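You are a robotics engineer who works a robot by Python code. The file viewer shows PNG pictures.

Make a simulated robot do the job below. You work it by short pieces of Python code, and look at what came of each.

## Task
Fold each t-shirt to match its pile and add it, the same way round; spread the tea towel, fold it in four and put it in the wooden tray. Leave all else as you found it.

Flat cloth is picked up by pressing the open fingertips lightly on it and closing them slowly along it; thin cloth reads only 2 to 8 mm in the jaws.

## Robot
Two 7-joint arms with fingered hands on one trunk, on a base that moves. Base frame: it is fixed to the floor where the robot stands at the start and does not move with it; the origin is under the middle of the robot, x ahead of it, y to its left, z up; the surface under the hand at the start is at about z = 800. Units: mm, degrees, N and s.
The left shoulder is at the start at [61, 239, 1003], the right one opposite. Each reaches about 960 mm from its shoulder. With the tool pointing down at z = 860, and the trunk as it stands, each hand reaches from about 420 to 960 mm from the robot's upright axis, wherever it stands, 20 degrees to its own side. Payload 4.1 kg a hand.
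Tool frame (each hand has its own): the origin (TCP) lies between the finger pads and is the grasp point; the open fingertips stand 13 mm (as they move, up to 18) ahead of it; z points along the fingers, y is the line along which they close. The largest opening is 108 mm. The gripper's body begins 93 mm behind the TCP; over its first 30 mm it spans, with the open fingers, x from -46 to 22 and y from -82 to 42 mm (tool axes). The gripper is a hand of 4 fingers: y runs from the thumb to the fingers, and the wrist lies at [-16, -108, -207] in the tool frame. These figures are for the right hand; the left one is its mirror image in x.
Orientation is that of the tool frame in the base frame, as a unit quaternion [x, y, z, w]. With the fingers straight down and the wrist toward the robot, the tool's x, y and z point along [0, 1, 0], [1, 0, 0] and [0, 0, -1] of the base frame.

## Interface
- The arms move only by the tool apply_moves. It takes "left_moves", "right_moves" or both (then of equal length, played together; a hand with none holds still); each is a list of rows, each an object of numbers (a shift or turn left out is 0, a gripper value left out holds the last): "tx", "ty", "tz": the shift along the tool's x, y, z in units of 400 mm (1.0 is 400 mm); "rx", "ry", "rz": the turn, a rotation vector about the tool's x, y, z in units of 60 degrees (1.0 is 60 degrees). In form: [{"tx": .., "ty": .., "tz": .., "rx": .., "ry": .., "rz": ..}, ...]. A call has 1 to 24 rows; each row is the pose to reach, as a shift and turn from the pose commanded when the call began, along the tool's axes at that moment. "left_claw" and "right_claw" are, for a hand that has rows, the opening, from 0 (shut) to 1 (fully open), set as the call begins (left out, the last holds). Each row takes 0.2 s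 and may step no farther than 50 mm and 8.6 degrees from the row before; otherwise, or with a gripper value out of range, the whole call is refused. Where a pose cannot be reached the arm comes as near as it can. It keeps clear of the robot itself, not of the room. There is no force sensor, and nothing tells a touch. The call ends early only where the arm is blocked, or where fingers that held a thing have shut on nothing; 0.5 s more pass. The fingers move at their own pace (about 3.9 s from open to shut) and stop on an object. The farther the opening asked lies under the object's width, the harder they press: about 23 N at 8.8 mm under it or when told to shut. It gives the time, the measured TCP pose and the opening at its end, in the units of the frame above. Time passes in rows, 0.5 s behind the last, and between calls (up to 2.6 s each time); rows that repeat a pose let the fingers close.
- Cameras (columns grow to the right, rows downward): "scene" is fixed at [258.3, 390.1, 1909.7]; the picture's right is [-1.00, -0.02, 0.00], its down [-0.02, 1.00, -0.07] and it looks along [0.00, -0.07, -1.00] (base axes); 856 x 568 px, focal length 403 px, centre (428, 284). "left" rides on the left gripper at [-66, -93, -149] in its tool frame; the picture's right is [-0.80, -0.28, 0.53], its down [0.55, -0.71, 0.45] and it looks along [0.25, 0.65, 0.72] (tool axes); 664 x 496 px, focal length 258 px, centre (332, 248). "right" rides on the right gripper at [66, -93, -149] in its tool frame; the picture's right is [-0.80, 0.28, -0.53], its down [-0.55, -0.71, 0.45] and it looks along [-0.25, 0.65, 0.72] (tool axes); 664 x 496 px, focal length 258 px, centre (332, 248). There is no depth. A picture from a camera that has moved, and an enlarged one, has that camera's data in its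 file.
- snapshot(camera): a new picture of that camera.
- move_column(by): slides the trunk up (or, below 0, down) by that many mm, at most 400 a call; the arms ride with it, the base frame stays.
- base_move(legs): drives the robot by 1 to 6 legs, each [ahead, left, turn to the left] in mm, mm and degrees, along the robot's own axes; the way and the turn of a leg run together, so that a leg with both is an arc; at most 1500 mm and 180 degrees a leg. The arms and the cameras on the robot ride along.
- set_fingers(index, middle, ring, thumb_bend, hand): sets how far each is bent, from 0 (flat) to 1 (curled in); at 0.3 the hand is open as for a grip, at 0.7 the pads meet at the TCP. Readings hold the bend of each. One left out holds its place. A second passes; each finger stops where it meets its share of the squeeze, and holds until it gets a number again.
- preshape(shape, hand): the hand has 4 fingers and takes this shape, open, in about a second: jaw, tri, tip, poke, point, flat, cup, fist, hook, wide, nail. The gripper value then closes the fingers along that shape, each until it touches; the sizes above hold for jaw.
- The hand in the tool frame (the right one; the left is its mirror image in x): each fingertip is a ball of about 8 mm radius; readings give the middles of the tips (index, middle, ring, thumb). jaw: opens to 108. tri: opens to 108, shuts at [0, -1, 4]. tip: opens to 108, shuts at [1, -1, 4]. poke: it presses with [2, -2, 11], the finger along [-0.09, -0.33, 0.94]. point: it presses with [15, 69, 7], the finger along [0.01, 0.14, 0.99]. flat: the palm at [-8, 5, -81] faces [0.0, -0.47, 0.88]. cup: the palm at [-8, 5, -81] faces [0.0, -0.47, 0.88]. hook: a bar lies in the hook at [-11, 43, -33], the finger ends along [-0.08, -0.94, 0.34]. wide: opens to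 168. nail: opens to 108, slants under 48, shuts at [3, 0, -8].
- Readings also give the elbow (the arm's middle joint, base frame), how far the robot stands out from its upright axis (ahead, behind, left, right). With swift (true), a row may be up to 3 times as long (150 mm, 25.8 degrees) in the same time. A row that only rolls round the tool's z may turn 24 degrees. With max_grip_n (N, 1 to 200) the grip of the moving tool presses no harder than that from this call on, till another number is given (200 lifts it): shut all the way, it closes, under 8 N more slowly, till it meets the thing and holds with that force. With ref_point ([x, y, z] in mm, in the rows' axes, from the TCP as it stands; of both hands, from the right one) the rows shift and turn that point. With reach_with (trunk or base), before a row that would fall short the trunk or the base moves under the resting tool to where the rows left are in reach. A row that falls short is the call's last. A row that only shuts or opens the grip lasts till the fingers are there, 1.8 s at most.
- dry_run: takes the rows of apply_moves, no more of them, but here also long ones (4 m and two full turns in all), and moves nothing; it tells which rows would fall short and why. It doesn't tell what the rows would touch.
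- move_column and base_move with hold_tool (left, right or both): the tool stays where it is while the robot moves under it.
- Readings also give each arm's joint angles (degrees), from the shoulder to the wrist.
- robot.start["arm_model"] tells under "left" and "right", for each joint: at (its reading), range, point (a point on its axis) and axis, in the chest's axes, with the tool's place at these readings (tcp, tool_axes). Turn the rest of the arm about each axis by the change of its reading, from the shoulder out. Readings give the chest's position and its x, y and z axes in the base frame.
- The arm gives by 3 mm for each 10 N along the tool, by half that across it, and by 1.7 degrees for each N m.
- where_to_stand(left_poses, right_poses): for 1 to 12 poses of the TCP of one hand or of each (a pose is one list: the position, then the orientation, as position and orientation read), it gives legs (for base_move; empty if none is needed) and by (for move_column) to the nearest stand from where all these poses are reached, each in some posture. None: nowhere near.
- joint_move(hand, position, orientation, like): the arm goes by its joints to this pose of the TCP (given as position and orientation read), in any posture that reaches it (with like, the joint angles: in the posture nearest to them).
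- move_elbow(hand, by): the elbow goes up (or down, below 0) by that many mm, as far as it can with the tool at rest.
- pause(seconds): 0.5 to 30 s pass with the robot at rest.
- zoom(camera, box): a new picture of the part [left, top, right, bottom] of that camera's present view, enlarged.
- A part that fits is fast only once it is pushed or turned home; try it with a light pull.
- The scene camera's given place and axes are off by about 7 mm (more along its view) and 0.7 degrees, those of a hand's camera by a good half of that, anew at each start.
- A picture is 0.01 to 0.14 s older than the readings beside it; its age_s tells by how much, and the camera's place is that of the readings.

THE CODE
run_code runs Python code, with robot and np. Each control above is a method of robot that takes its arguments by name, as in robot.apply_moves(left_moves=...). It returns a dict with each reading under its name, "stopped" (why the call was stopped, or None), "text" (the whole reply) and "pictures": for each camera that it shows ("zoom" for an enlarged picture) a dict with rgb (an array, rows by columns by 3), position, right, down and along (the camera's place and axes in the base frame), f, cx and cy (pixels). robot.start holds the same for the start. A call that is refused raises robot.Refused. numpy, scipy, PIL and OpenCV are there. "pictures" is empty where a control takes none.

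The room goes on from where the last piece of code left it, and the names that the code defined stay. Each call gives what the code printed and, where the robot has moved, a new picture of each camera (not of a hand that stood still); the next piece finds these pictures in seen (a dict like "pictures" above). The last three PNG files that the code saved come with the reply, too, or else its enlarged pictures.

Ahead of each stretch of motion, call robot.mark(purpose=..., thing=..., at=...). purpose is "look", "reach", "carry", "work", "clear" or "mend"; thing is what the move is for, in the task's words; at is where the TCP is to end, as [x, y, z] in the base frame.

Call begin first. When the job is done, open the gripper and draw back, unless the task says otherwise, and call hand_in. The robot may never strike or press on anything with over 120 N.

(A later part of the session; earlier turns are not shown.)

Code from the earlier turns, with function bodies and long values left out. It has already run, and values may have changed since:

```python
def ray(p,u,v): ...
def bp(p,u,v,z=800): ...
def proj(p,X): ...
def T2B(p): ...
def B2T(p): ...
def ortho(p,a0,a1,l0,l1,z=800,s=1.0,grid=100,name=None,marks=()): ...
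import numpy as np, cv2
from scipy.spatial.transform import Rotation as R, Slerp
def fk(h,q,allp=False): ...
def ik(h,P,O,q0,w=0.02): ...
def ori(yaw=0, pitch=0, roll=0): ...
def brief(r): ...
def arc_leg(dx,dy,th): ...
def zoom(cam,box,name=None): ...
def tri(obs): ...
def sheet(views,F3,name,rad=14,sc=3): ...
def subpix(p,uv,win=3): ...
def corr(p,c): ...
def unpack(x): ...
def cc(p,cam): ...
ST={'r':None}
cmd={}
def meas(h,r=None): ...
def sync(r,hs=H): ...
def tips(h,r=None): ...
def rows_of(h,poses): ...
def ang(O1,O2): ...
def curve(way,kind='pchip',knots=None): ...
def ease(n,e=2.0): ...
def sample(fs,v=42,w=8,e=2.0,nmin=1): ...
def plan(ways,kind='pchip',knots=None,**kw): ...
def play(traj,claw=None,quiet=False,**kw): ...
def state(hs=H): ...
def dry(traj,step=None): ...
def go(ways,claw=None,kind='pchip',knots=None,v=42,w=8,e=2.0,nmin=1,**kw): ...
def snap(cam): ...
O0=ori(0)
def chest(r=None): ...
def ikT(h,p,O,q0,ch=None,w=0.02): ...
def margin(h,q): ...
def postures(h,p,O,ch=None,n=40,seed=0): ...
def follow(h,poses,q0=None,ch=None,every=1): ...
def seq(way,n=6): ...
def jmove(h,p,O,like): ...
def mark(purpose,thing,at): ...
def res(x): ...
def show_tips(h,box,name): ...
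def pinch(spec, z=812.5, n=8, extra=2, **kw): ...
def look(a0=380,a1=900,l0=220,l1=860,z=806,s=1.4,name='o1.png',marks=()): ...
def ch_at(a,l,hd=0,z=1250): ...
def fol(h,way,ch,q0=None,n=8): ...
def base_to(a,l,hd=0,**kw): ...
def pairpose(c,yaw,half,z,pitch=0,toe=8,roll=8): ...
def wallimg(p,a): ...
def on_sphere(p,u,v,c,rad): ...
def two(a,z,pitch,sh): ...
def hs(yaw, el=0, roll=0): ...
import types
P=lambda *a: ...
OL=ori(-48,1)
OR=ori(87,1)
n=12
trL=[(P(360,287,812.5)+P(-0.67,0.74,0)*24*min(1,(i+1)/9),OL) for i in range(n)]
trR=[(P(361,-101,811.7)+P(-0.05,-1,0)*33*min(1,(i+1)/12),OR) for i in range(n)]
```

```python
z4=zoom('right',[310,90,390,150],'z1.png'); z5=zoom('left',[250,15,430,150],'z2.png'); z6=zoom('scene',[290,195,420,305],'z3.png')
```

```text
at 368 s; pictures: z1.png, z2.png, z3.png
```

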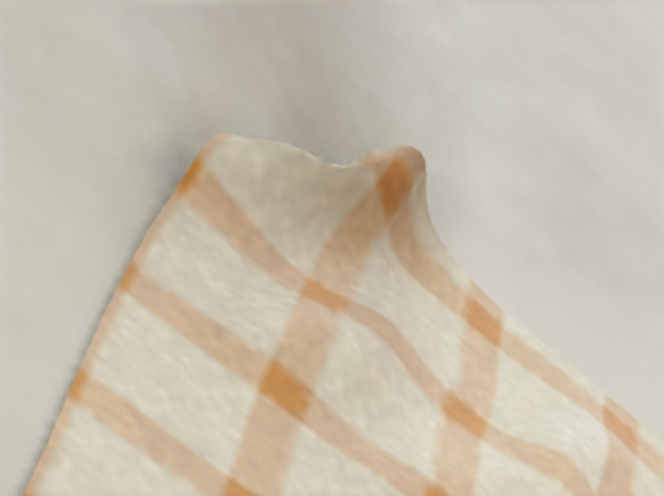

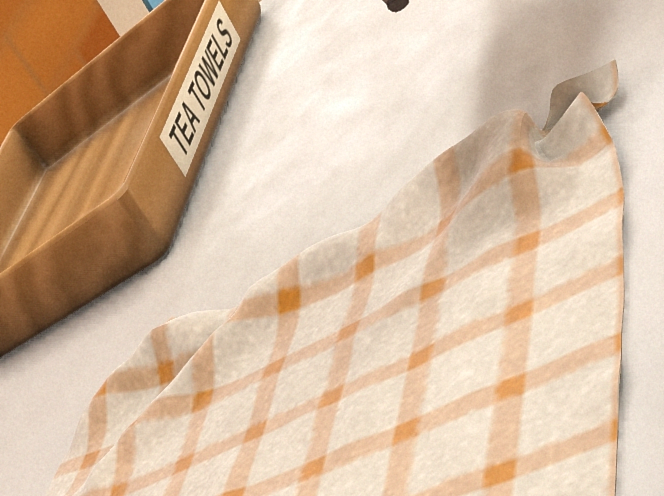

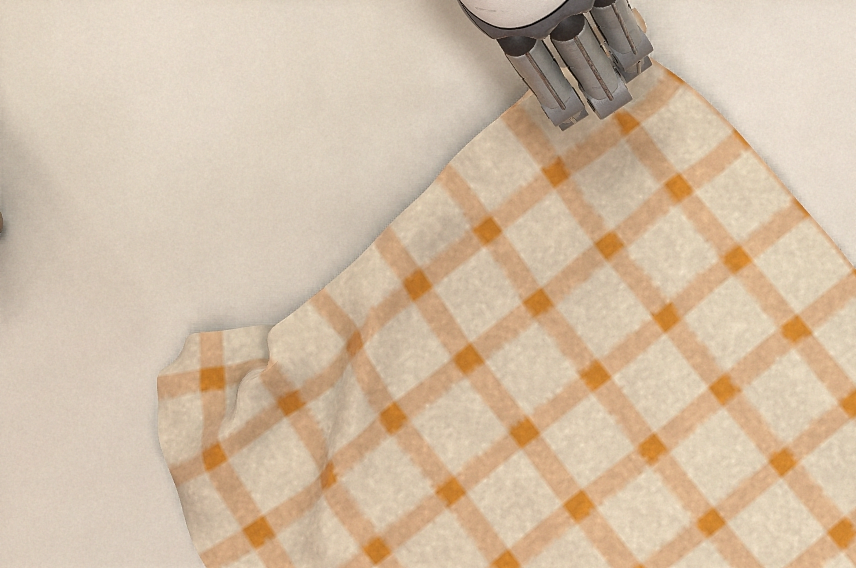

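```python
def chk(h,way,ch,q0=None,n=8):
    q=np.array(q0 if q0 is not None else ST['r'][h+'_joint angles'],float); c,C=ch; out=[]
    for i in range(len(way)-1):
        worst=0;mm=99;ez=9999
        for p,O in seq(way[i:i+2],n):
            q,e=ikT(h,p,O,q,ch,w=0.05); worst=max(worst,e); mm=min(mm,margin(h,q).min()); el=C@fk(h,q,True)[2][3]+c
        out.append('e%.0f m%.0f q4=%.0f el(%.0f,%.0f,%.0f)'%(worst,mm,q[3],*el))
    return out
c0=chest()[0]
for (ba,bl,bz) in [(-124,21,1248),(-60,0,1248),(-60,0,1180),(-90,20,1150)]:
    ch=(P(ba,bl,bz),np.eye(3)); dsh=P(ba,bl,bz)-c0
    L0=(cmd['left'][0]+dsh,cmd['left'][1]); R0=(cmd['right'][0]+dsh,cmd['right'][1])
    print('== base',ba,bl,bz)
    print(' A: left far ', chk('left',[L0,(P(630,-150,813),ori(-50,0)),(P(690,-190,813),ori(-50,0)),(P(670,62,813),ori(-85,0)),(P(670,62,1100),ori(-85,0)),(P(670,-100,828),ori(-85,0))],ch))
    print(' A: right near', chk('right',[R0,(P(345,-180,813),ori(87,0)),(P(345,62,813),ori(90,0)),(P(345,62,1100),ori(90,0)),(P(345,-100,828),ori(90,0))],ch))
    print(' B: left near', chk('left',[L0,(P(345,-170,813),ori(-70,0)),(P(345,62,813),ori(-90,0)),(P(345,62,1100),ori(-90,0)),(P(345,-100,828),ori(-90,0))],ch))
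    print(' B: right far', chk('right',[R0,(P(630,-160,813),ori(30,0)),(P(690,-190,813),ori(30,0)),(P(670,62,813),ori(85,0)),(P(670,62,1100),ori(85,0)),(P(670,-100,828),ori(85,0))],ch))
```

```text
== base -124 21 1248
Traceback (most recent call last):
  File "code126", line 15, in <module>
    print(' A: left far ', chk('left',[L0,(P(630,-150,813),ori(-50,0)),(P(690,-190,813),ori(-50,0)),(P(670,62,813),ori(-85,0)),(P(670,62,1100),ori(-85,0)),(P(670,-100,828),ori(-85,0))],ch))
                                                           ~~~^^^^^^^
ValueError: setting an array element with a sequence. The requested array has an inhomogeneous shape after 2 dimensions. The detected shape was (2, 3) + inhomogeneous part.
at 368 s; pictures: none, as the robot has not moved
```

```python
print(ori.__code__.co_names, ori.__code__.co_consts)
import dis
users=[n for n,f in list(globals().items()) if isinstance(f,types.FunctionType) and any(k in f.__code__.co_names for k in ('R0','L0','P','c0','ch','WL','WR','OL','OR','Og','C','c','n','s','l','r','o','p','d','q','tr','tp'))]
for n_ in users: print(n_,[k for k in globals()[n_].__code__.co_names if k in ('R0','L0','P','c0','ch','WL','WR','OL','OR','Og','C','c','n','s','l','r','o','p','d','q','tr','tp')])
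print(O0); print(OR.round(3))
```

```text
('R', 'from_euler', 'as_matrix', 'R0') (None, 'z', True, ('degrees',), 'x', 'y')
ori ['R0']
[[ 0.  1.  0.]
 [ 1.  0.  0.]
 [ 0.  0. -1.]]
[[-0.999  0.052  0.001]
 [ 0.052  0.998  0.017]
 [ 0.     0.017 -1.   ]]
at 368 s; pictures: none, as the robot has not moved
```

```python
R0=np.array([[0,1,0],[1,0,0],[0,0,-1]],float)
print(np.abs(ori(87,1)-OR).max(), np.abs(ori(-48,1)-OL).max(), ori(90,0,10).round(2).tolist())
for (ba,bl,bz) in [(-124,21,1248),(-60,0,1248),(-60,0,1180),(-90,20,1150)]:
    ch=(P(ba,bl,bz),np.eye(3)); dsh=P(ba,bl,bz)-c0
    sL=(cmd['left'][0]+dsh,cmd['left'][1]); sR=(cmd['right'][0]+dsh,cmd['right'][1])
    print('== base',ba,bl,bz)
    print(' A: left far ', chk('left',[sL,(P(630,-150,813),ori(-50,0)),(P(690,-190,813),ori(-50,0)),(P(670,62,813),ori(-85,0)),(P(670,62,1100),ori(-85,0)),(P(670,-100,828),ori(-85,0))],ch))
    print(' A: right near', chk('right',[sR,(P(345,-180,813),ori(87,0)),(P(345,62,813),ori(90,0)),(P(345,62,1100),ori(90,0)),(P(345,-100,828),ori(90,0))],ch))
    print(' B: left near', chk('left',[sL,(P(345,-170,813),ori(-70,0)),(P(345,62,813),ori(-90,0)),(P(345,62,1100),ori(-90,0)),(P(345,-100,828),ori(-90,0))],ch))
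    print(' B: right far', chk('right',[sR,(P(630,-160,813),ori(30,0)),(P(690,-190,813),ori(30,0)),(P(670,62,813),ori(85,0)),(P(670,62,1100),ori(85,0)),(P(670,-100,828),ori(85,0))],ch))
```

```text
0.0 0.0 [[-0.98, 0.0, -0.17], [0.0, 1.0, 0.0], [0.17, 0.0, -0.98]]
== base -124 21 1248
 A: left far  ['e1 m11 q4=23 el(276,89,1111)', 'e57 m13 q4=21 el(285,83,1140)', 'e47 m16 q4=21 el(325,211,1139)', 'e15 m19 q4=41 el(349,262,1258)', 'e48 m19 q4=21 el(310,133,1149)']
 A: right near ['e0 m19 q4=121 el(119,-528,1092)', 'e0 m23 q4=113 el(215,-356,1003)', 'e0 m16 q4=128 el(308,-352,1158)', 'e0 m13 q4=122 el(149,-478,1045)']
 B: left near ['e0 m10 q4=98 el(121,189,913)', 'e0 m22 q4=117 el(110,383,924)', 'e0 m9 q4=132 el(260,370,1046)', 'e0 m11 q4=106 el(174,277,937)']
 B: right far ['e0 m23 q4=78 el(238,-379,1046)', 'e0 m53 q4=58 el(276,-341,1075)', 'e35 m19 q4=21 el(318,-130,1140)', 'e27 m19 q4=21 el(338,-126,1290)', 'e16 m5 q4=21 el(329,-212,1145)']
== base -60 0 1248
 A: left far  ['e0 m15 q4=61 el(295,139,1002)', 'e3 m10 q4=20 el(341,57,1126)', 'e0 m21 q4=55 el(369,302,1101)', 'e0 m38 q4=74 el(392,353,1240)', 'e0 m26 q4=34 el(378,153,1128)']
 A: right near ['e0 m13 q4=131 el(151,-558,1081)', 'e0 m13 q4=121 el(250,-366,971)', 'e0 m7 q4=137 el(372,-338,1126)', 'e0 m4 q4=132 el(178,-498,1015)']
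 B: left near ['e0 m8 q4=109 el(135,188,889)', 'e0 m16 q4=128 el(122,392,916)', 'e1 m0 q4=144 el(302,334,1011)', 'e0 m1 q4=118 el(181,268,905)']
 B: right far ['e0 m22 q4=93 el(263,-422,1017)', 'e0 m53 q4=79 el(296,-405,1041)', 'e0 m30 q4=40 el(374,-188,1103)', 'e0 m33 q4=65 el(410,-249,1225)', 'e0 m39 q4=59 el(358,-328,1088)']
== base -60 0 1180
 A: left far  ['e0 m14 q4=70 el(311,150,948)', 'e0 m13 q4=38 el(343,84,1034)', 'e0 m17 q4=63 el(351,278,992)', 'e0 m14 q4=70 el(403,283,1131)', 'e0 m16 q4=48 el(370,163,1035)']
 A: right near ['e0 m6 q4=138 el(162,-571,1051)', 'e0 m5 q4=128 el(286,-371,940)', 'e0 m7 q4=135 el(392,-337,1126)', 'e0 m1 q4=139 el(202,-507,977)']
 B: left near ['e0 m6 q4=116 el(177,184,838)', 'e0 m9 q4=135 el(150,384,854)', 'e1 m0 q4=142 el(347,334,1005)', 'e0 m1 q4=124 el(225,271,862)']
 B: right far ['e0 m21 q4=100 el(279,-442,985)', 'e0 m46 q4=86 el(306,-426,1006)', 'e0 m36 q4=54 el(385,-226,1052)', 'e0 m33 q4=62 el(413,-241,1201)', 'e0 m35 q4=67 el(364,-351,1046)']
== base -90 20 1150
 A: left far  ['e0 m14 q4=60 el(306,147,961)', 'e9 m12 q4=21 el(328,70,1089)', 'e0 m19 q4=53 el(368,310,1078)', 'e0 m34 q4=54 el(373,314,1233)', 'e4 m19 q4=21 el(355,126,1101)']
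 A: right near ['e0 m9 q4=135 el(142,-557,1051)', 'e0 m8 q4=128 el(277,-371,947)', 'e0 m10 q4=130 el(359,-345,1137)', 'e0 m5 q4=136 el(189,-502,985)']
 B: left near ['e0 m7 q4=112 el(187,187,833)', 'e0 m12 q4=132 el(162,379,834)', 'e0 m3 q4=134 el(338,347,1013)', 'e0 m4 q4=120 el(238,277,863)']
 B: right far ['e0 m21 q4=96 el(267,-426,985)', 'e0 m50 q4=80 el(294,-404,1005)', 'e0 m35 q4=43 el(365,-188,1054)', 'e0 m30 q4=46 el(381,-193,1210)', 'e0 m31 q4=57 el(349,-315,1045)']
at 368 s; pictures: none, as the robot has not moved
```

```python
pr=cc(seen['right'],'r'); pl=cc(seen['left'],'l')
print('B1 tip',tri([(pr,252.7,305.7),(pl,417.5,31.5)]))
print('A tip (z 803/812)',B2T(bp(pl,374.5,307.5,803)).round(),B2T(bp(pl,374.5,307.5,812)).round(), 'ridge',tri([(pl,372,287.5),(pr,358.5,108)]))
mark('reach','tea towel',(365,286,815))
r=base_to(-64,-2,0); state()
p,o=look(270,740,-260,400,z=803,s=1.4)
```

```text
B1 tip (array([ 332.2, -169.1,  814.5]), array([0.7, 0.7]))
A tip (z 803/812) [354. 306. 803.] [350. 309. 812.] ridge (array([354.2, 293.1, 826.7]), array([5.9, 5.9]))
t 370.2 stopped None base [-49.3, -43.4, 40.3] T [-65.7  -1.8] chest z 1247.4
  left [398.6 305.6 899.7] w 50.2 q [2.8, 41.3, 0.2, 131.8, 66.7, -88.3, -21.8] elb [ 53. 488. 962.]
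  right [ 429.3 -199.5  900.8] w 69.4 q [36.6, 65.9, -49.0, 126.6, 84.8, -56.2, -26.9] elb [ 200. -561. 1137.]
t370.2 left [398.6 305.6 899.7] err [0. 0. 0.] 0.0deg w 50.2 tipz [896.  895.9 899.8 896.3] q [3, 41, 0, 132, 67, -88, -22]
t370.2 right [ 429.3 -199.5  900.8] err [0. 0. 0.] 0.0deg w 69.4 tipz [895.  896.3 900.  898. ] q [37, 66, -49, 127, 85, -56, -27]
at 370 s; pictures: scene, right, left, o1.png
```

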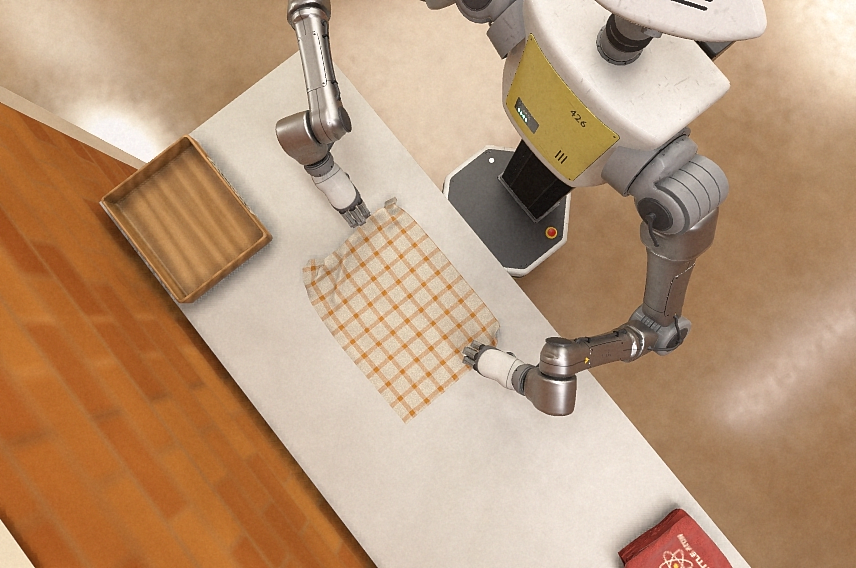

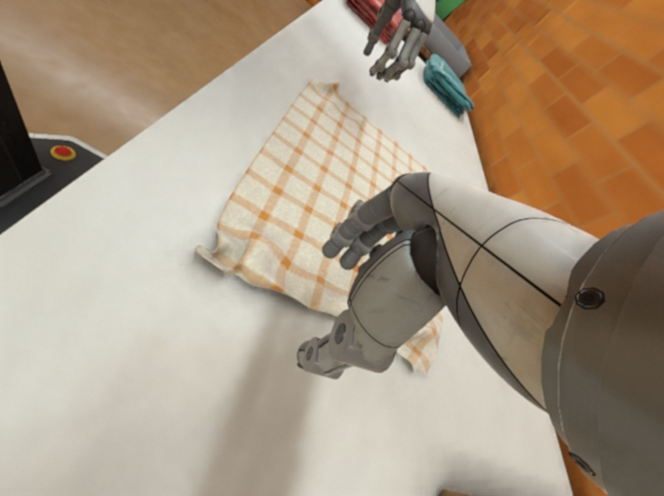

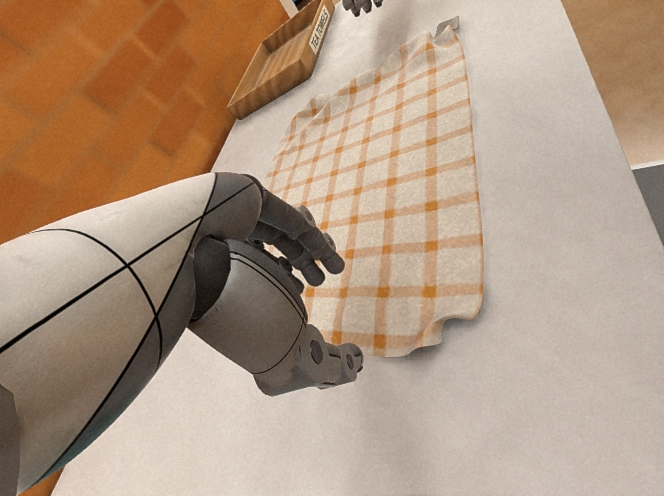

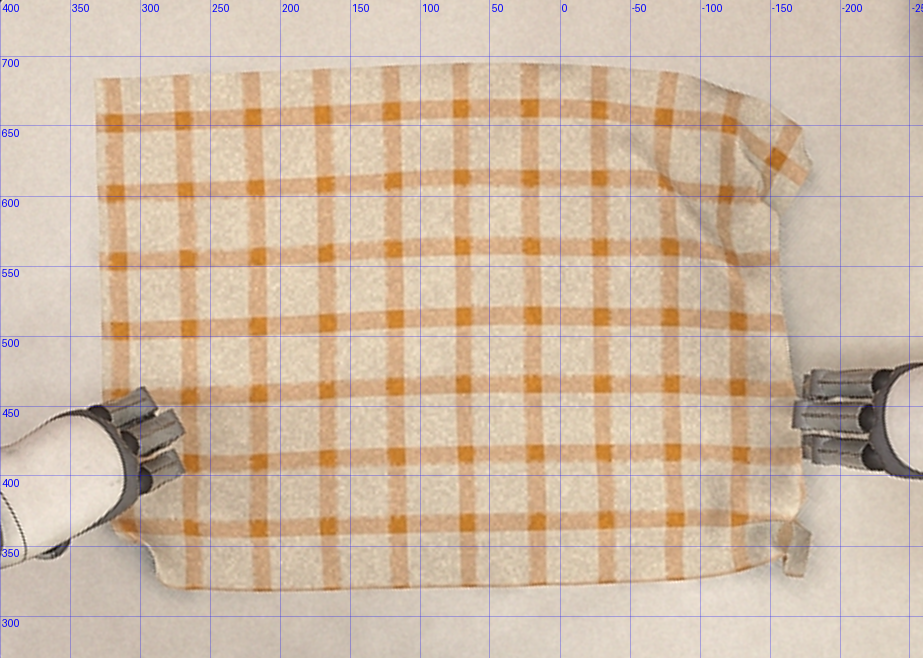

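```python
za=cc(zoom('left',[395,290,495,370],'z1.png'),'l'); zb=cc(zoom('scene',[475,315,515,355],'z2.png'),'s'); zc=cc(zoom('right',[185,215,285,305],'z3.png'),'r')
```

```text
at 370 s; pictures: z1.png, z2.png, z3.png
```

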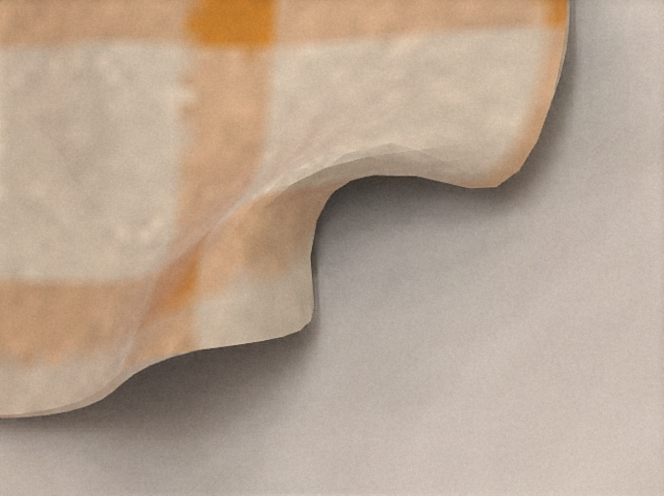

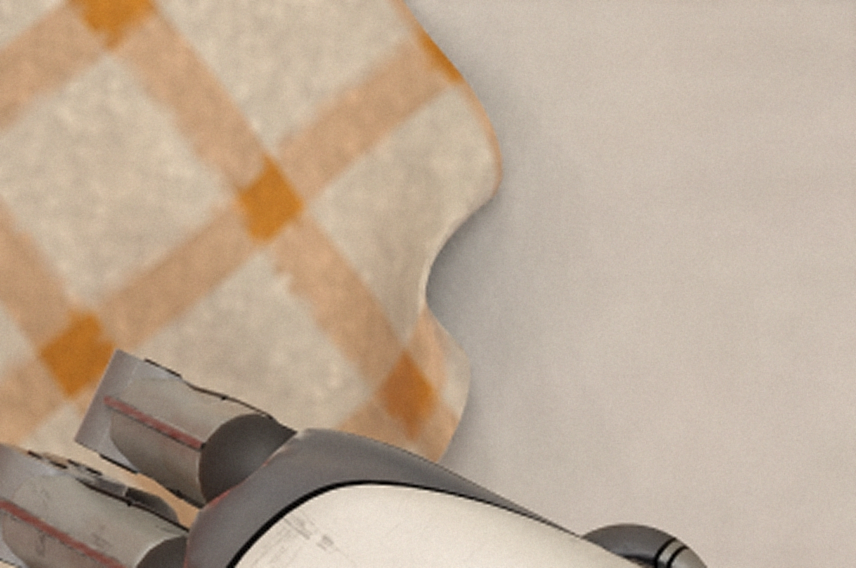

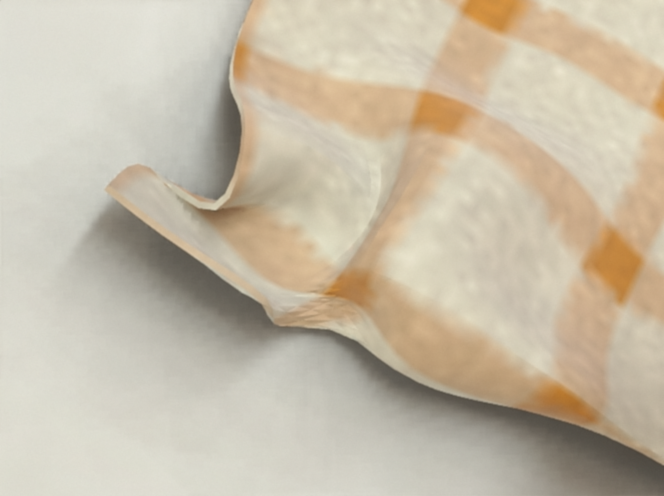

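```python
f=lambda u,v:(290+u/4.743,250+v/4.743)
print('tip',tri([(pl,*f(403,270)),(za,312,325)]))
print('E1 knee',tri([(pl,*f(507,186)),(za,497,186)]), tri([(za,497,186),(zb,497,185)]))
print('E1 arch',tri([(za,372,176),(zb,428,285)]))
print('crossing',tri([(za,178,285),(zb,405,385)]))
print('crossing inner',tri([(za,232,22),(zb,270,198)]))
for z in (802,808,815): print(z,B2T(bp(za,312,325,z)).round())
print(B2T(np.array(za['position'])).round(), B2T(np.array(pl['position'])).round())
```

```text
tip (array([352.8, 307.3, 805.7]), array([0.8, 0.8]))
E1 knee (array([330.3, 288.7, 807.8]), array([0., 0.])) (array([328.6, 287.7, 808.2]), array([1.9, 1.9]))
E1 arch (array([346.9, 291. , 811.5]), array([3.1, 3.1]))
crossing (array([366.1, 305.2, 817.2]), array([1.8, 1.8]))
crossing inner (array([363.7, 264. , 802.8]), array([2.2, 2.2]))
802 [354. 307. 802.]
808 [353. 308. 808.]
815 [351. 309. 815.]
[ 300.  344. 1041.] [ 236.  371. 1040.]
at 370 s; pictures: none, as the robot has not moved
```

```python
def tipsT(h):
    p_,O_=meas(h); return (np.array(tips(h))-p_)@O_
tR=tipsT('right'); tL=tipsT('left'); print(tR.round(1),tL.round(1))
OR=ori(88,-4,0); OL=ori(-32,0.5)
fz=(OR@tR[:2].T).T; print(fz.round(1),(OR@tR.T).T[:,2].round(1))
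zR=811.3-fz[:,2].min()
th=OL@tL[3]; pL=P(357,302-1.8,0)-P(th[0],th[1],0); pL[2]=812.6; print(pL,zR)
mark('work','tea towel',(346,-236,zR))
tr=plan({'left':[(pL+P(2,3,34),OL),(pL,OL)],'right':[(P(352,-156,zR+30),OR),(P(346,-153,zR),OR)]},v=18)
d=dry(tr)
if 'every row' in d['text']:
    play(tr)
    n=8; yL=OL[:,1]*[1,1,0]
    trL=[(pL-yL*15*min(1,(i+1)/6),OL) for i in range(n)]
    e_=ease(n); trR=[(P(346,-153-83*t,zR),OR) for t in (np.arange(1,n+1)/n)**1.0]
    play({'left':trL,'right':trR},claw={'left':80})
    za=cc(zoom('left',[230,200,430,400],'z1.png'),'l'); zc=cc(zoom('right',[230,170,430,370],'z3.png'),'r')
```

```text
[[  8.   42.2   5.7]
 [ -9.7  42.2   4.5]
 [-26.5  42.4   0.9]
 [ -4.5 -42.3   2.9]] [[ -9.2  32.1   3.7]
 [ 10.1  33.5   3.8]
 [ 28.   32.6  -0.2]
 [  2.5 -33.2   3.4]]
[[-6.5 42.  -8.6]
 [11.2 41.4 -7.4]] [-8.6 -7.4 -3.9  0.1]
[383.80416479 280.50295291 812.6       ] 819.9298382784831
every row is in reach
left fingertips at the last pose, as now bent (base frame): [[149.0, 458.0, 808.0], [148.0, 476.0, 808.0], [145.0, 494.0, 812.0], [83.0, 461.0, 809.0]]
right fingertips at the last pose, as now bent (base frame): [[332.0, 132.0, 811.0], [347.0, 143.0, 812.0], [360.0, 154.0, 815.0], [393.0, 74.0, 819.0]]
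t372.8 left [384.7 280.5 813.8] err [0.9 0.  1.2] 0.1deg w 50.7 tipz [810.3 810.2 814.4 810.2] q [-8, 28, -9, 132, 34, -79, -7]
t372.8 right [ 346.5 -153.3  819.1] err [ 0.5 -0.3 -0.8] 0.3deg w 69.4 tipz [810.6 811.8 815.3 819. ] q [28, 58, -59, 133, 61, -57, -17]
t375.4 left [371.9 288.1 813.3] err [ 0.8 -0.3  0.7] 0.3deg w 54.9 tipz [809.4 810.3 813.6 810.1] q [-10, 28, -8, 133, 35, -78, -8]
t375.4 right [ 346.9 -236.2  819.2] err [ 0.9 -0.2 -0.7] 0.3deg w 69.7 tipz [810.7 811.9 815.4 819.1] q [26, 70, -56, 132, 73, -50, -30]
at 375 s; pictures: scene, right, left, z1.png, z3.png
```

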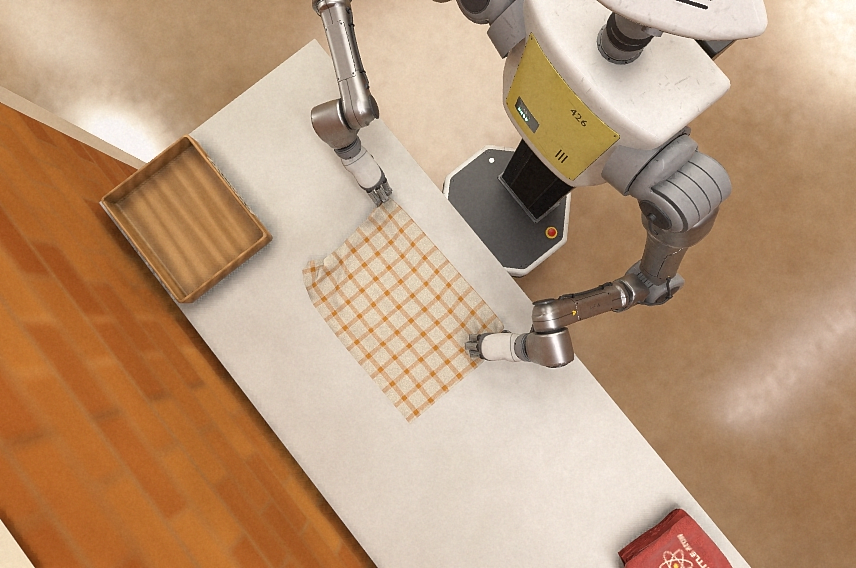

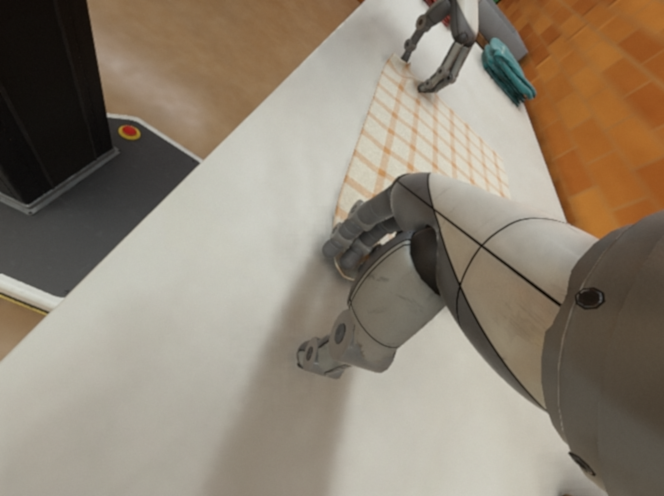

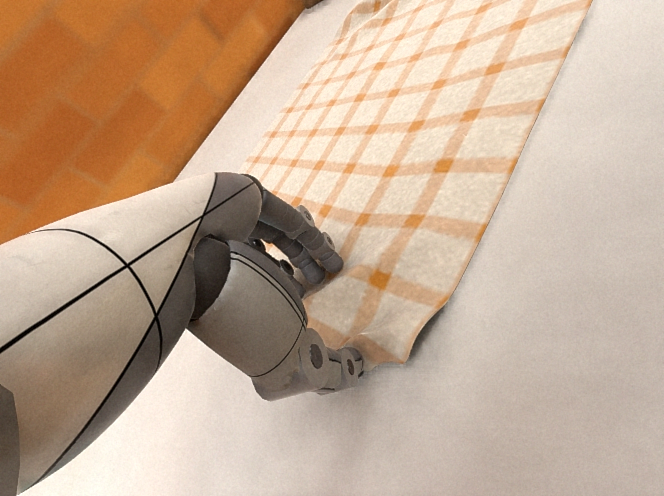

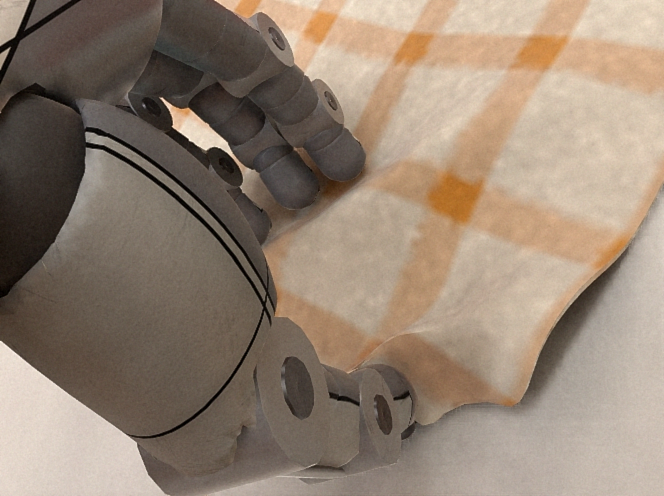

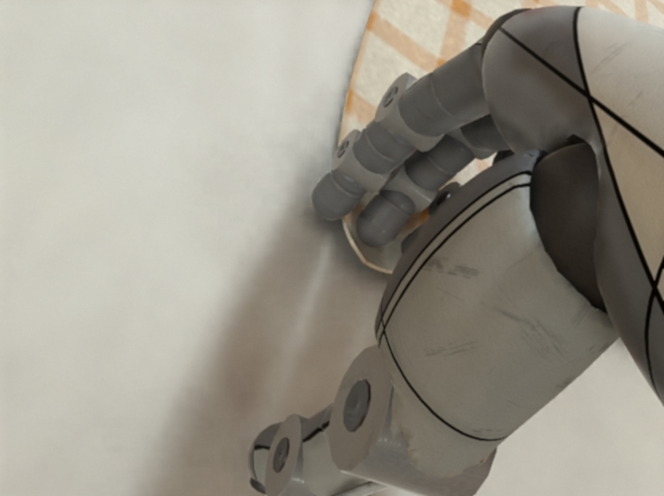

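```python
p,o=look(270,740,-260,400,z=803,s=1.4)
print(tips('right').round(1)); print(tips('left').round(1))
zc=cc(zoom('right',[300,190,420,300],'z3.png'),'r'); zb=zoom('scene',[355,180,425,240],'z2.png')
```

```text
[[ 340.5 -194.2  810.7]
 [ 358.2 -194.8  811.9]
 [ 375.  -195.   815.4]
 [ 349.8 -278.7  819.1]]
[[395.7 262.4 809.4]
 [406.8 277.6 810.3]
 [410.4 295.7 813.6]
 [343.6 309.9 810.1]]
at 375 s; pictures: o1.png, z3.png, z2.png
```

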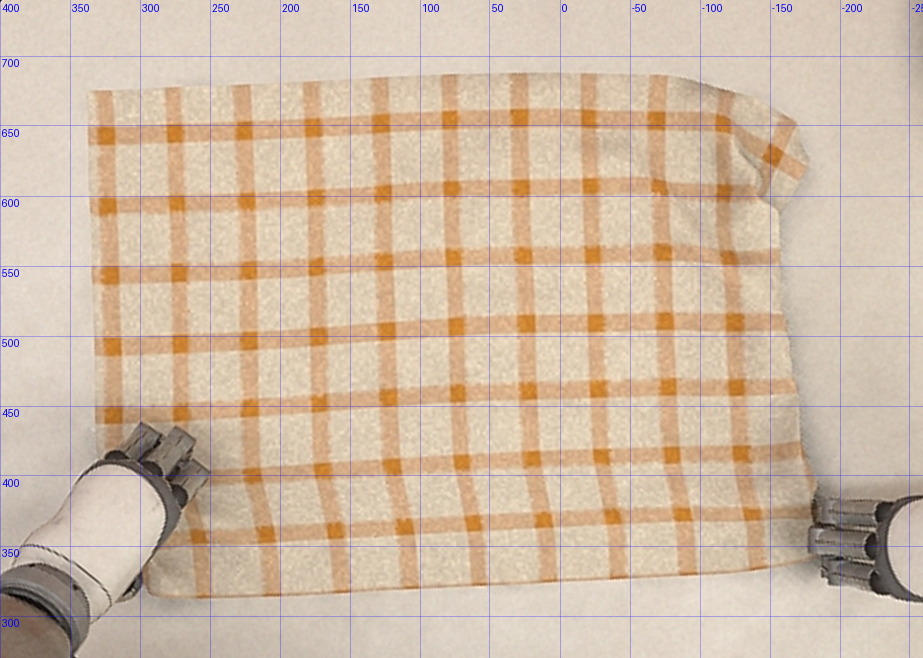

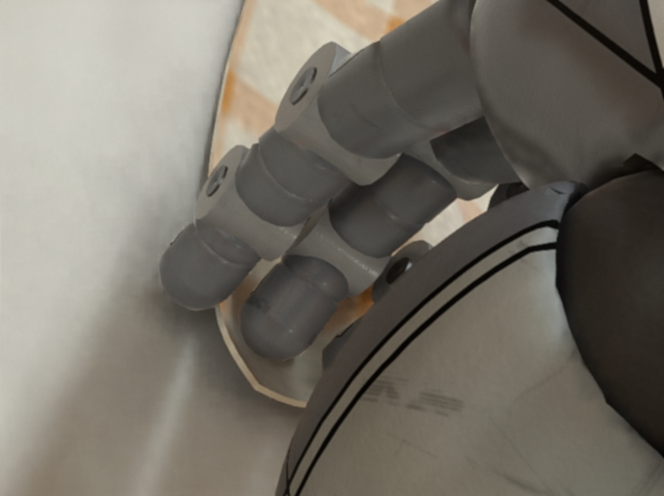

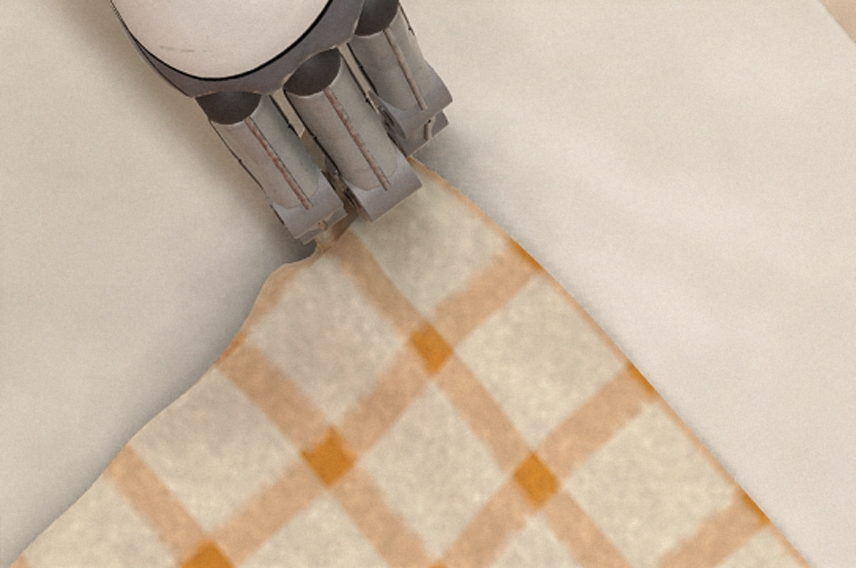

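```python
mark('work','tea towel',(651,-153,817))
OL=ori(-45,-6); pR=cmd['right'][0]; OR=ori(88,-4,5)
pl0=cmd['left'][0]
tr=plan({'left':[(pl0+P(2,-2,32),ori(-33,0)),(P(490,90,890),ori(-40,-3)),(P(598,-120,852),OL),(P(601,-123,817.3),OL)]},v=36)
nL=len(tr['left']); O1=cmd['right'][1]
from scipy.spatial.transform import Slerp
sl=Slerp([0,1],R.from_matrix([O1,OR]))
tr['right']=[(pR+P(0,0,-3.3)*min(1,(i+1)/4),sl(min(1,(i+1)/4)).as_matrix()) for i in range(nL)]
d=dry(tr); print(nL)
if 'every row' in d['text']:
    play(tr,claw={'left':68})
    print(tips('right').round(1)); print(tips('left').round(1))
    za=cc(zoom('left',[230,140,450,360],'z1.png'),'l')
```

```text
every row is in reach
left fingertips at the last pose, as now bent (base frame): [[574.0, 279.0, 809.0], [576.0, 297.0, 809.0], [572.0, 315.0, 812.0], [506.0, 297.0, 818.0]]
right fingertips at the last pose, as now bent (base frame): [[385.0, 68.0, 809.0], [399.0, 79.0, 808.0], [413.0, 90.0, 810.0], [446.0, 10.0, 816.0]]
21
t380.1 left [ 601.6 -124.7  818.3] err [ 0.6 -1.7  1. ] 0.1deg w 65.5 tipz [810.6 810.2 813.5 819. ] q [52, 7, -56, 73, 36, -65, 21]
t380.1 right [ 346.3 -235.8  816.8] err [0.3 0.2 0.2] 0.3deg w 69.4 tipz [809.1 809.  810.8 816.3] q [28, 69, -56, 129, 80, -53, -31]
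[[ 339.2 -193.8  809.1]
 [ 356.1 -194.6  809. ]
 [ 374.  -194.6  810.8]
 [ 349.1 -278.4  816.3]]
[[ 623.6 -158.7  810.6]
 [ 636.6 -146.4  810.2]
 [ 650.4 -134.5  813.5]
 [ 574.3  -91.9  819. ]]
at 380 s; pictures: scene, right, left, z1.png
```

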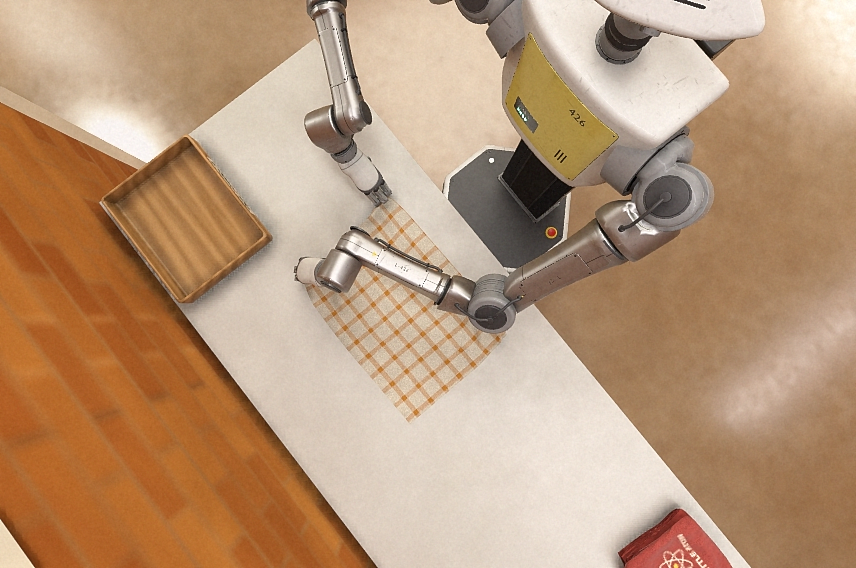

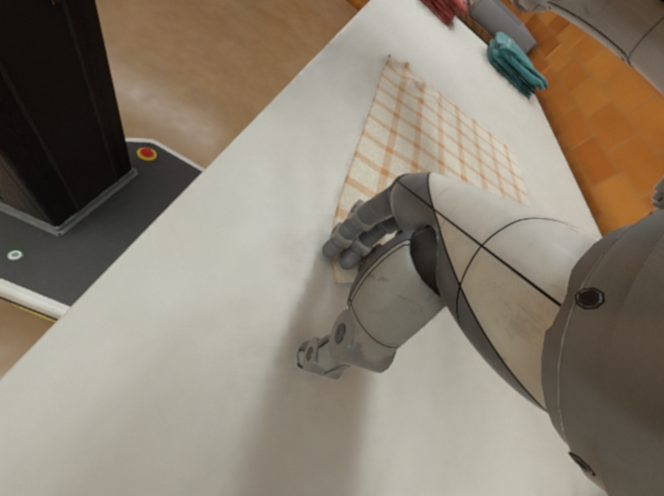

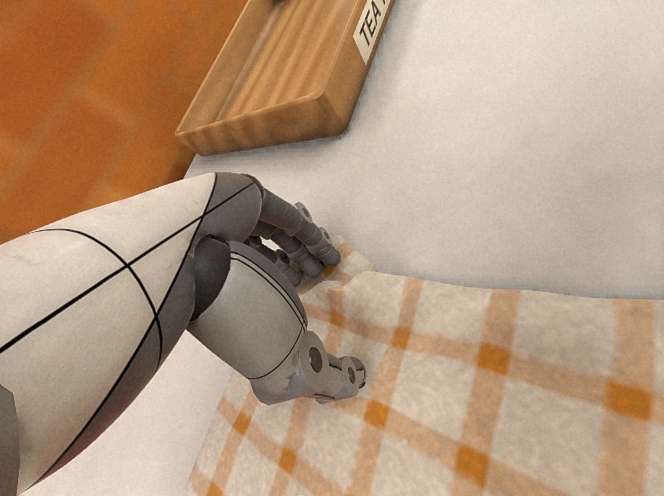

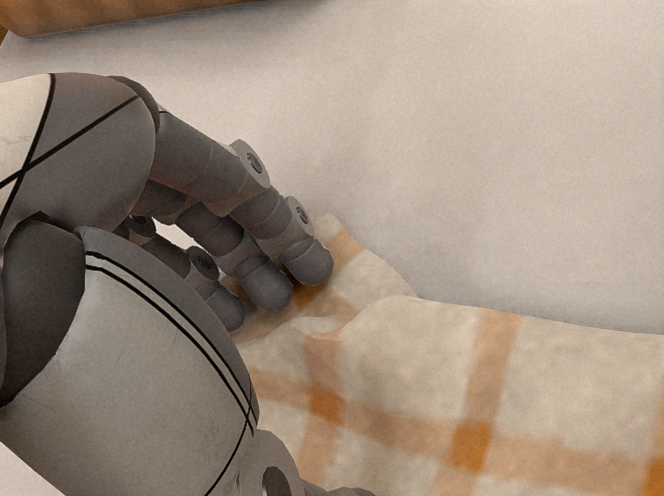

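```python
pL,OL=cmd['left']; pR,OR=cmd['right']
n=9; ts=np.r_[0,ease(n)] if len(np.atleast_1d(ease(n)))==n else None
print(np.round(ts,2))
trL=[(pL+P(48,-29,0)*t+P(0,0,-0.8),OL) for t in ts]; trR=[(pR+P(0,0,-1.5),OR) for t in ts]
d=dry({'left':trL,'right':trR})
if 'every row' in d['text']:
    play({'left':trL,'right':trR})
    print(tips('left').round(1))
    p,o=look(270,740,-260,400,z=803,s=1.4)
```

```text
[0.   0.05 0.17 0.3  0.43 0.57 0.7  0.83 0.95 1.  ]
every row is in reach
left fingertips at the last pose, as now bent (base frame): [[636.0, 288.0, 807.0], [638.0, 305.0, 807.0], [641.0, 322.0, 810.0], [555.0, 307.0, 817.0]]
right fingertips at the last pose, as now bent (base frame): [[385.0, 68.0, 807.0], [399.0, 79.0, 807.0], [413.0, 90.0, 808.0], [446.0, 10.0, 814.0]]
t382.6 left [ 649.5 -153.8  818.1] err [ 0.5 -1.8  1.6] 0.3deg w 66.8 tipz [810.3 809.7 813.5 820.5] q [60, 0, -56, 54, 42, -57, 14]
t382.6 right [ 346.3 -235.2  816.8] err [0.3 0.8 1.7] 0.7deg w 69.2 tipz [809.4 809.4 811.2 816. ] q [28, 69, -56, 129, 80, -52, -32]
[[ 671.9 -189.7  810.3]
 [ 684.5 -174.3  809.7]
 [ 698.3 -163.8  813.5]
 [ 622.4 -120.9  820.5]]
at 383 s; pictures: scene, left, o1.png
```

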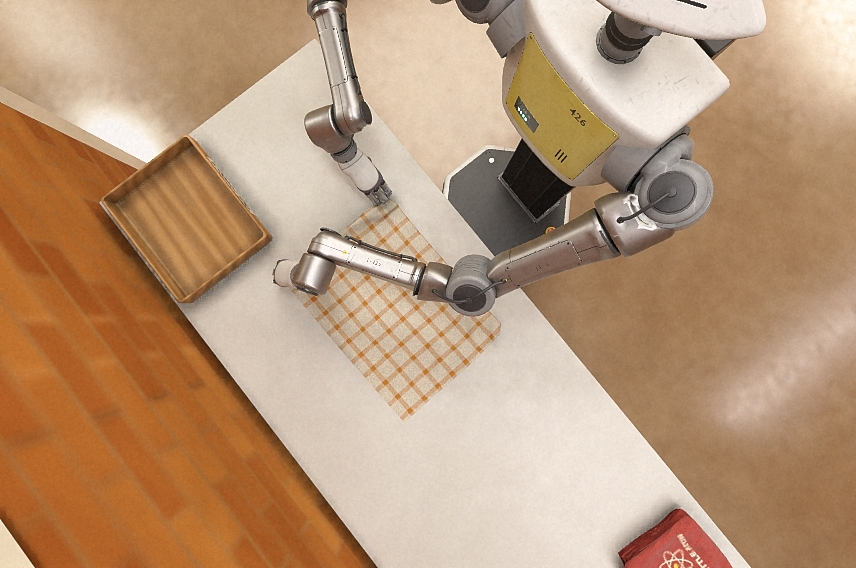

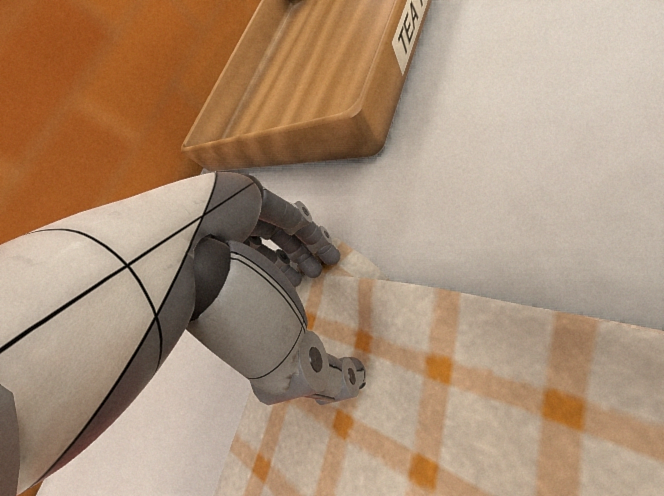

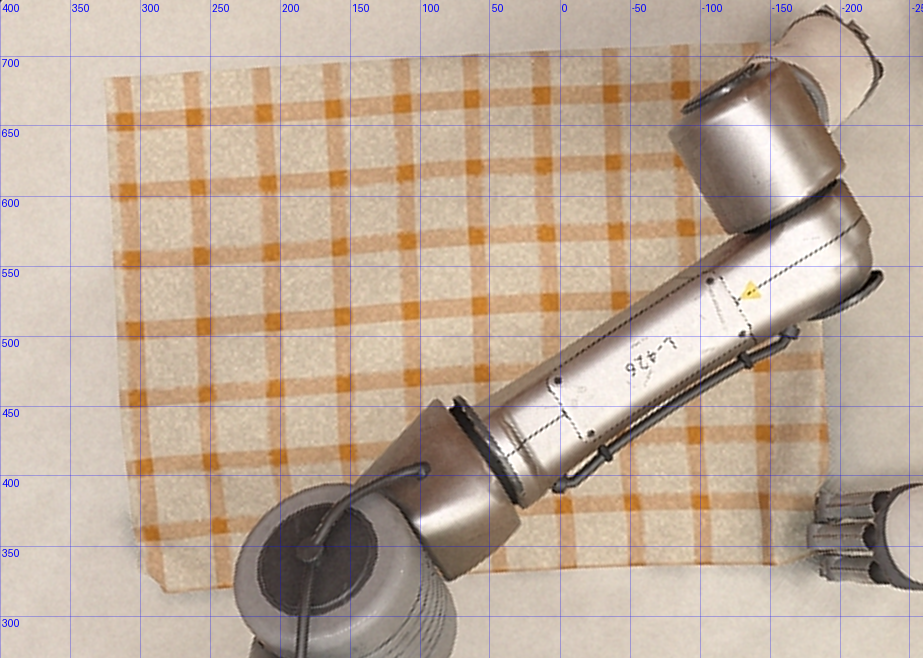

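```python
za=cc(zoom('left',[280,190,480,340],'z1.png'),'l'); pl=cc(seen['left'],'l')
o=ortho(pl,400,740,-280,-40,z=804,s=2.5,grid=20,name='o1.png')
zb=zoom('left',[460,250,664,400],'z2.png')
```

```text
at 383 s; pictures: z1.png, o1.png, z2.png
```

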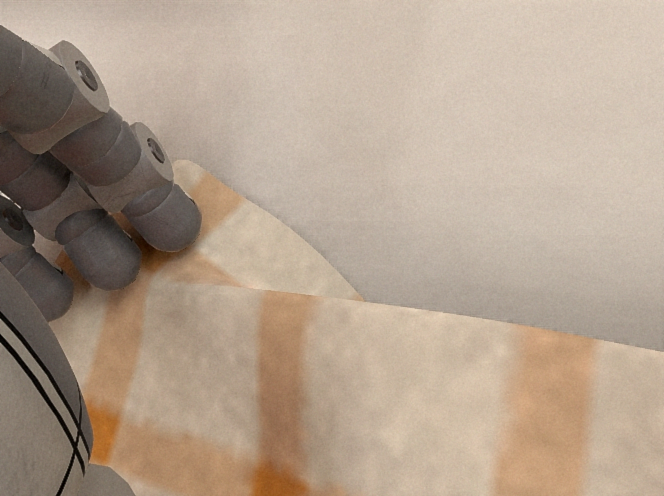

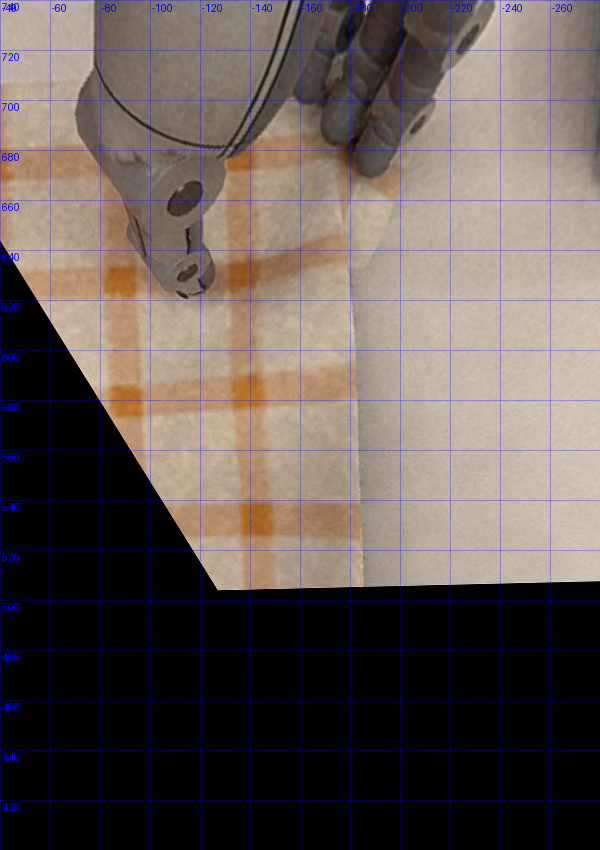

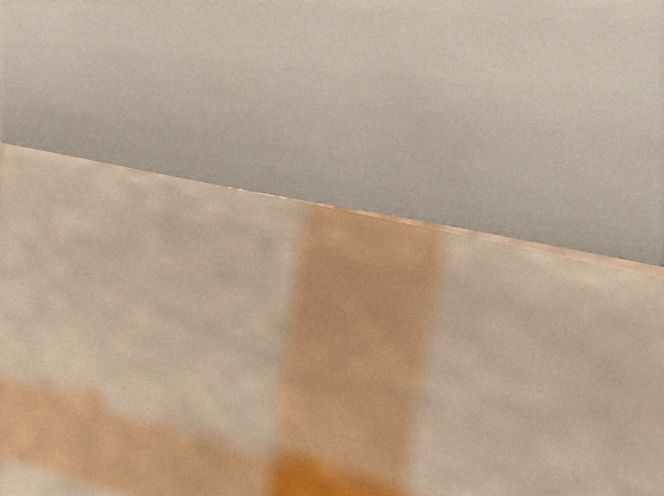

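```python
pL,OL=cmd['left']; pR,OR=cmd['right']; tL=tipsT('left'); idx=pL+OL@tL[0]
ts=ease(8)
trL=[]
for t in ts:
    O_=ori(-45+26*t,-6,-2*t); q_=idx+P(15,-4,0)*t; trL.append((q_-O_@tL[0],O_))
print((trL[-1][0]+(trL[-1][1]@tL.T).T).round(1))
trR=[(pR,OR) for t in ts]
d=dry({'left':trL,'right':trR})
if 'every row' in d['text']:
    play({'left':trL,'right':trR})
    print(tips('left').round(1))
    l_=cc(snap('left'),'l'); o=ortho(l_,400,740,-280,-40,z=804,s=2.5,grid=20,name='o2.png')
    p,o=look(270,740,-260,400,z=803,s=1.4)
```

```text
[[ 686.4 -191.8  808.5]
 [ 690.9 -172.5  807.2]
 [ 698.7 -156.8  810.3]
 [ 611.8 -151.8  818.7]]
every row is in reach
left fingertips at the last pose, as now bent (base frame): [[651.0, 294.0, 806.0], [644.0, 311.0, 807.0], [638.0, 327.0, 809.0], [568.0, 276.0, 818.0]]
right fingertips at the last pose, as now bent (base frame): [[385.0, 68.0, 807.0], [400.0, 78.0, 806.0], [413.0, 90.0, 808.0], [446.0, 10.0, 814.0]]
t384.7 left [ 651.3 -171.3  817.7] err [ 0.7 -2.   1.5] 0.7deg w 66.0 tipz [810.1 809.2 812.5 819.8] q [63, -2, -66, 51, 33, -59, 52]
t384.7 right [ 346.5 -235.7  816.5] err [0.5 0.3 1.4] 0.6deg w 69.7 tipz [809.  808.8 810.8 815.7] q [28, 69, -56, 129, 80, -52, -32]
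[[ 686.4 -192.8  810.1]
 [ 691.7 -174.5  809.2]
 [ 699.5 -158.8  812.5]
 [ 612.5 -153.7  819.8]]
at 385 s; pictures: scene, left, o2.png, o1.png
```

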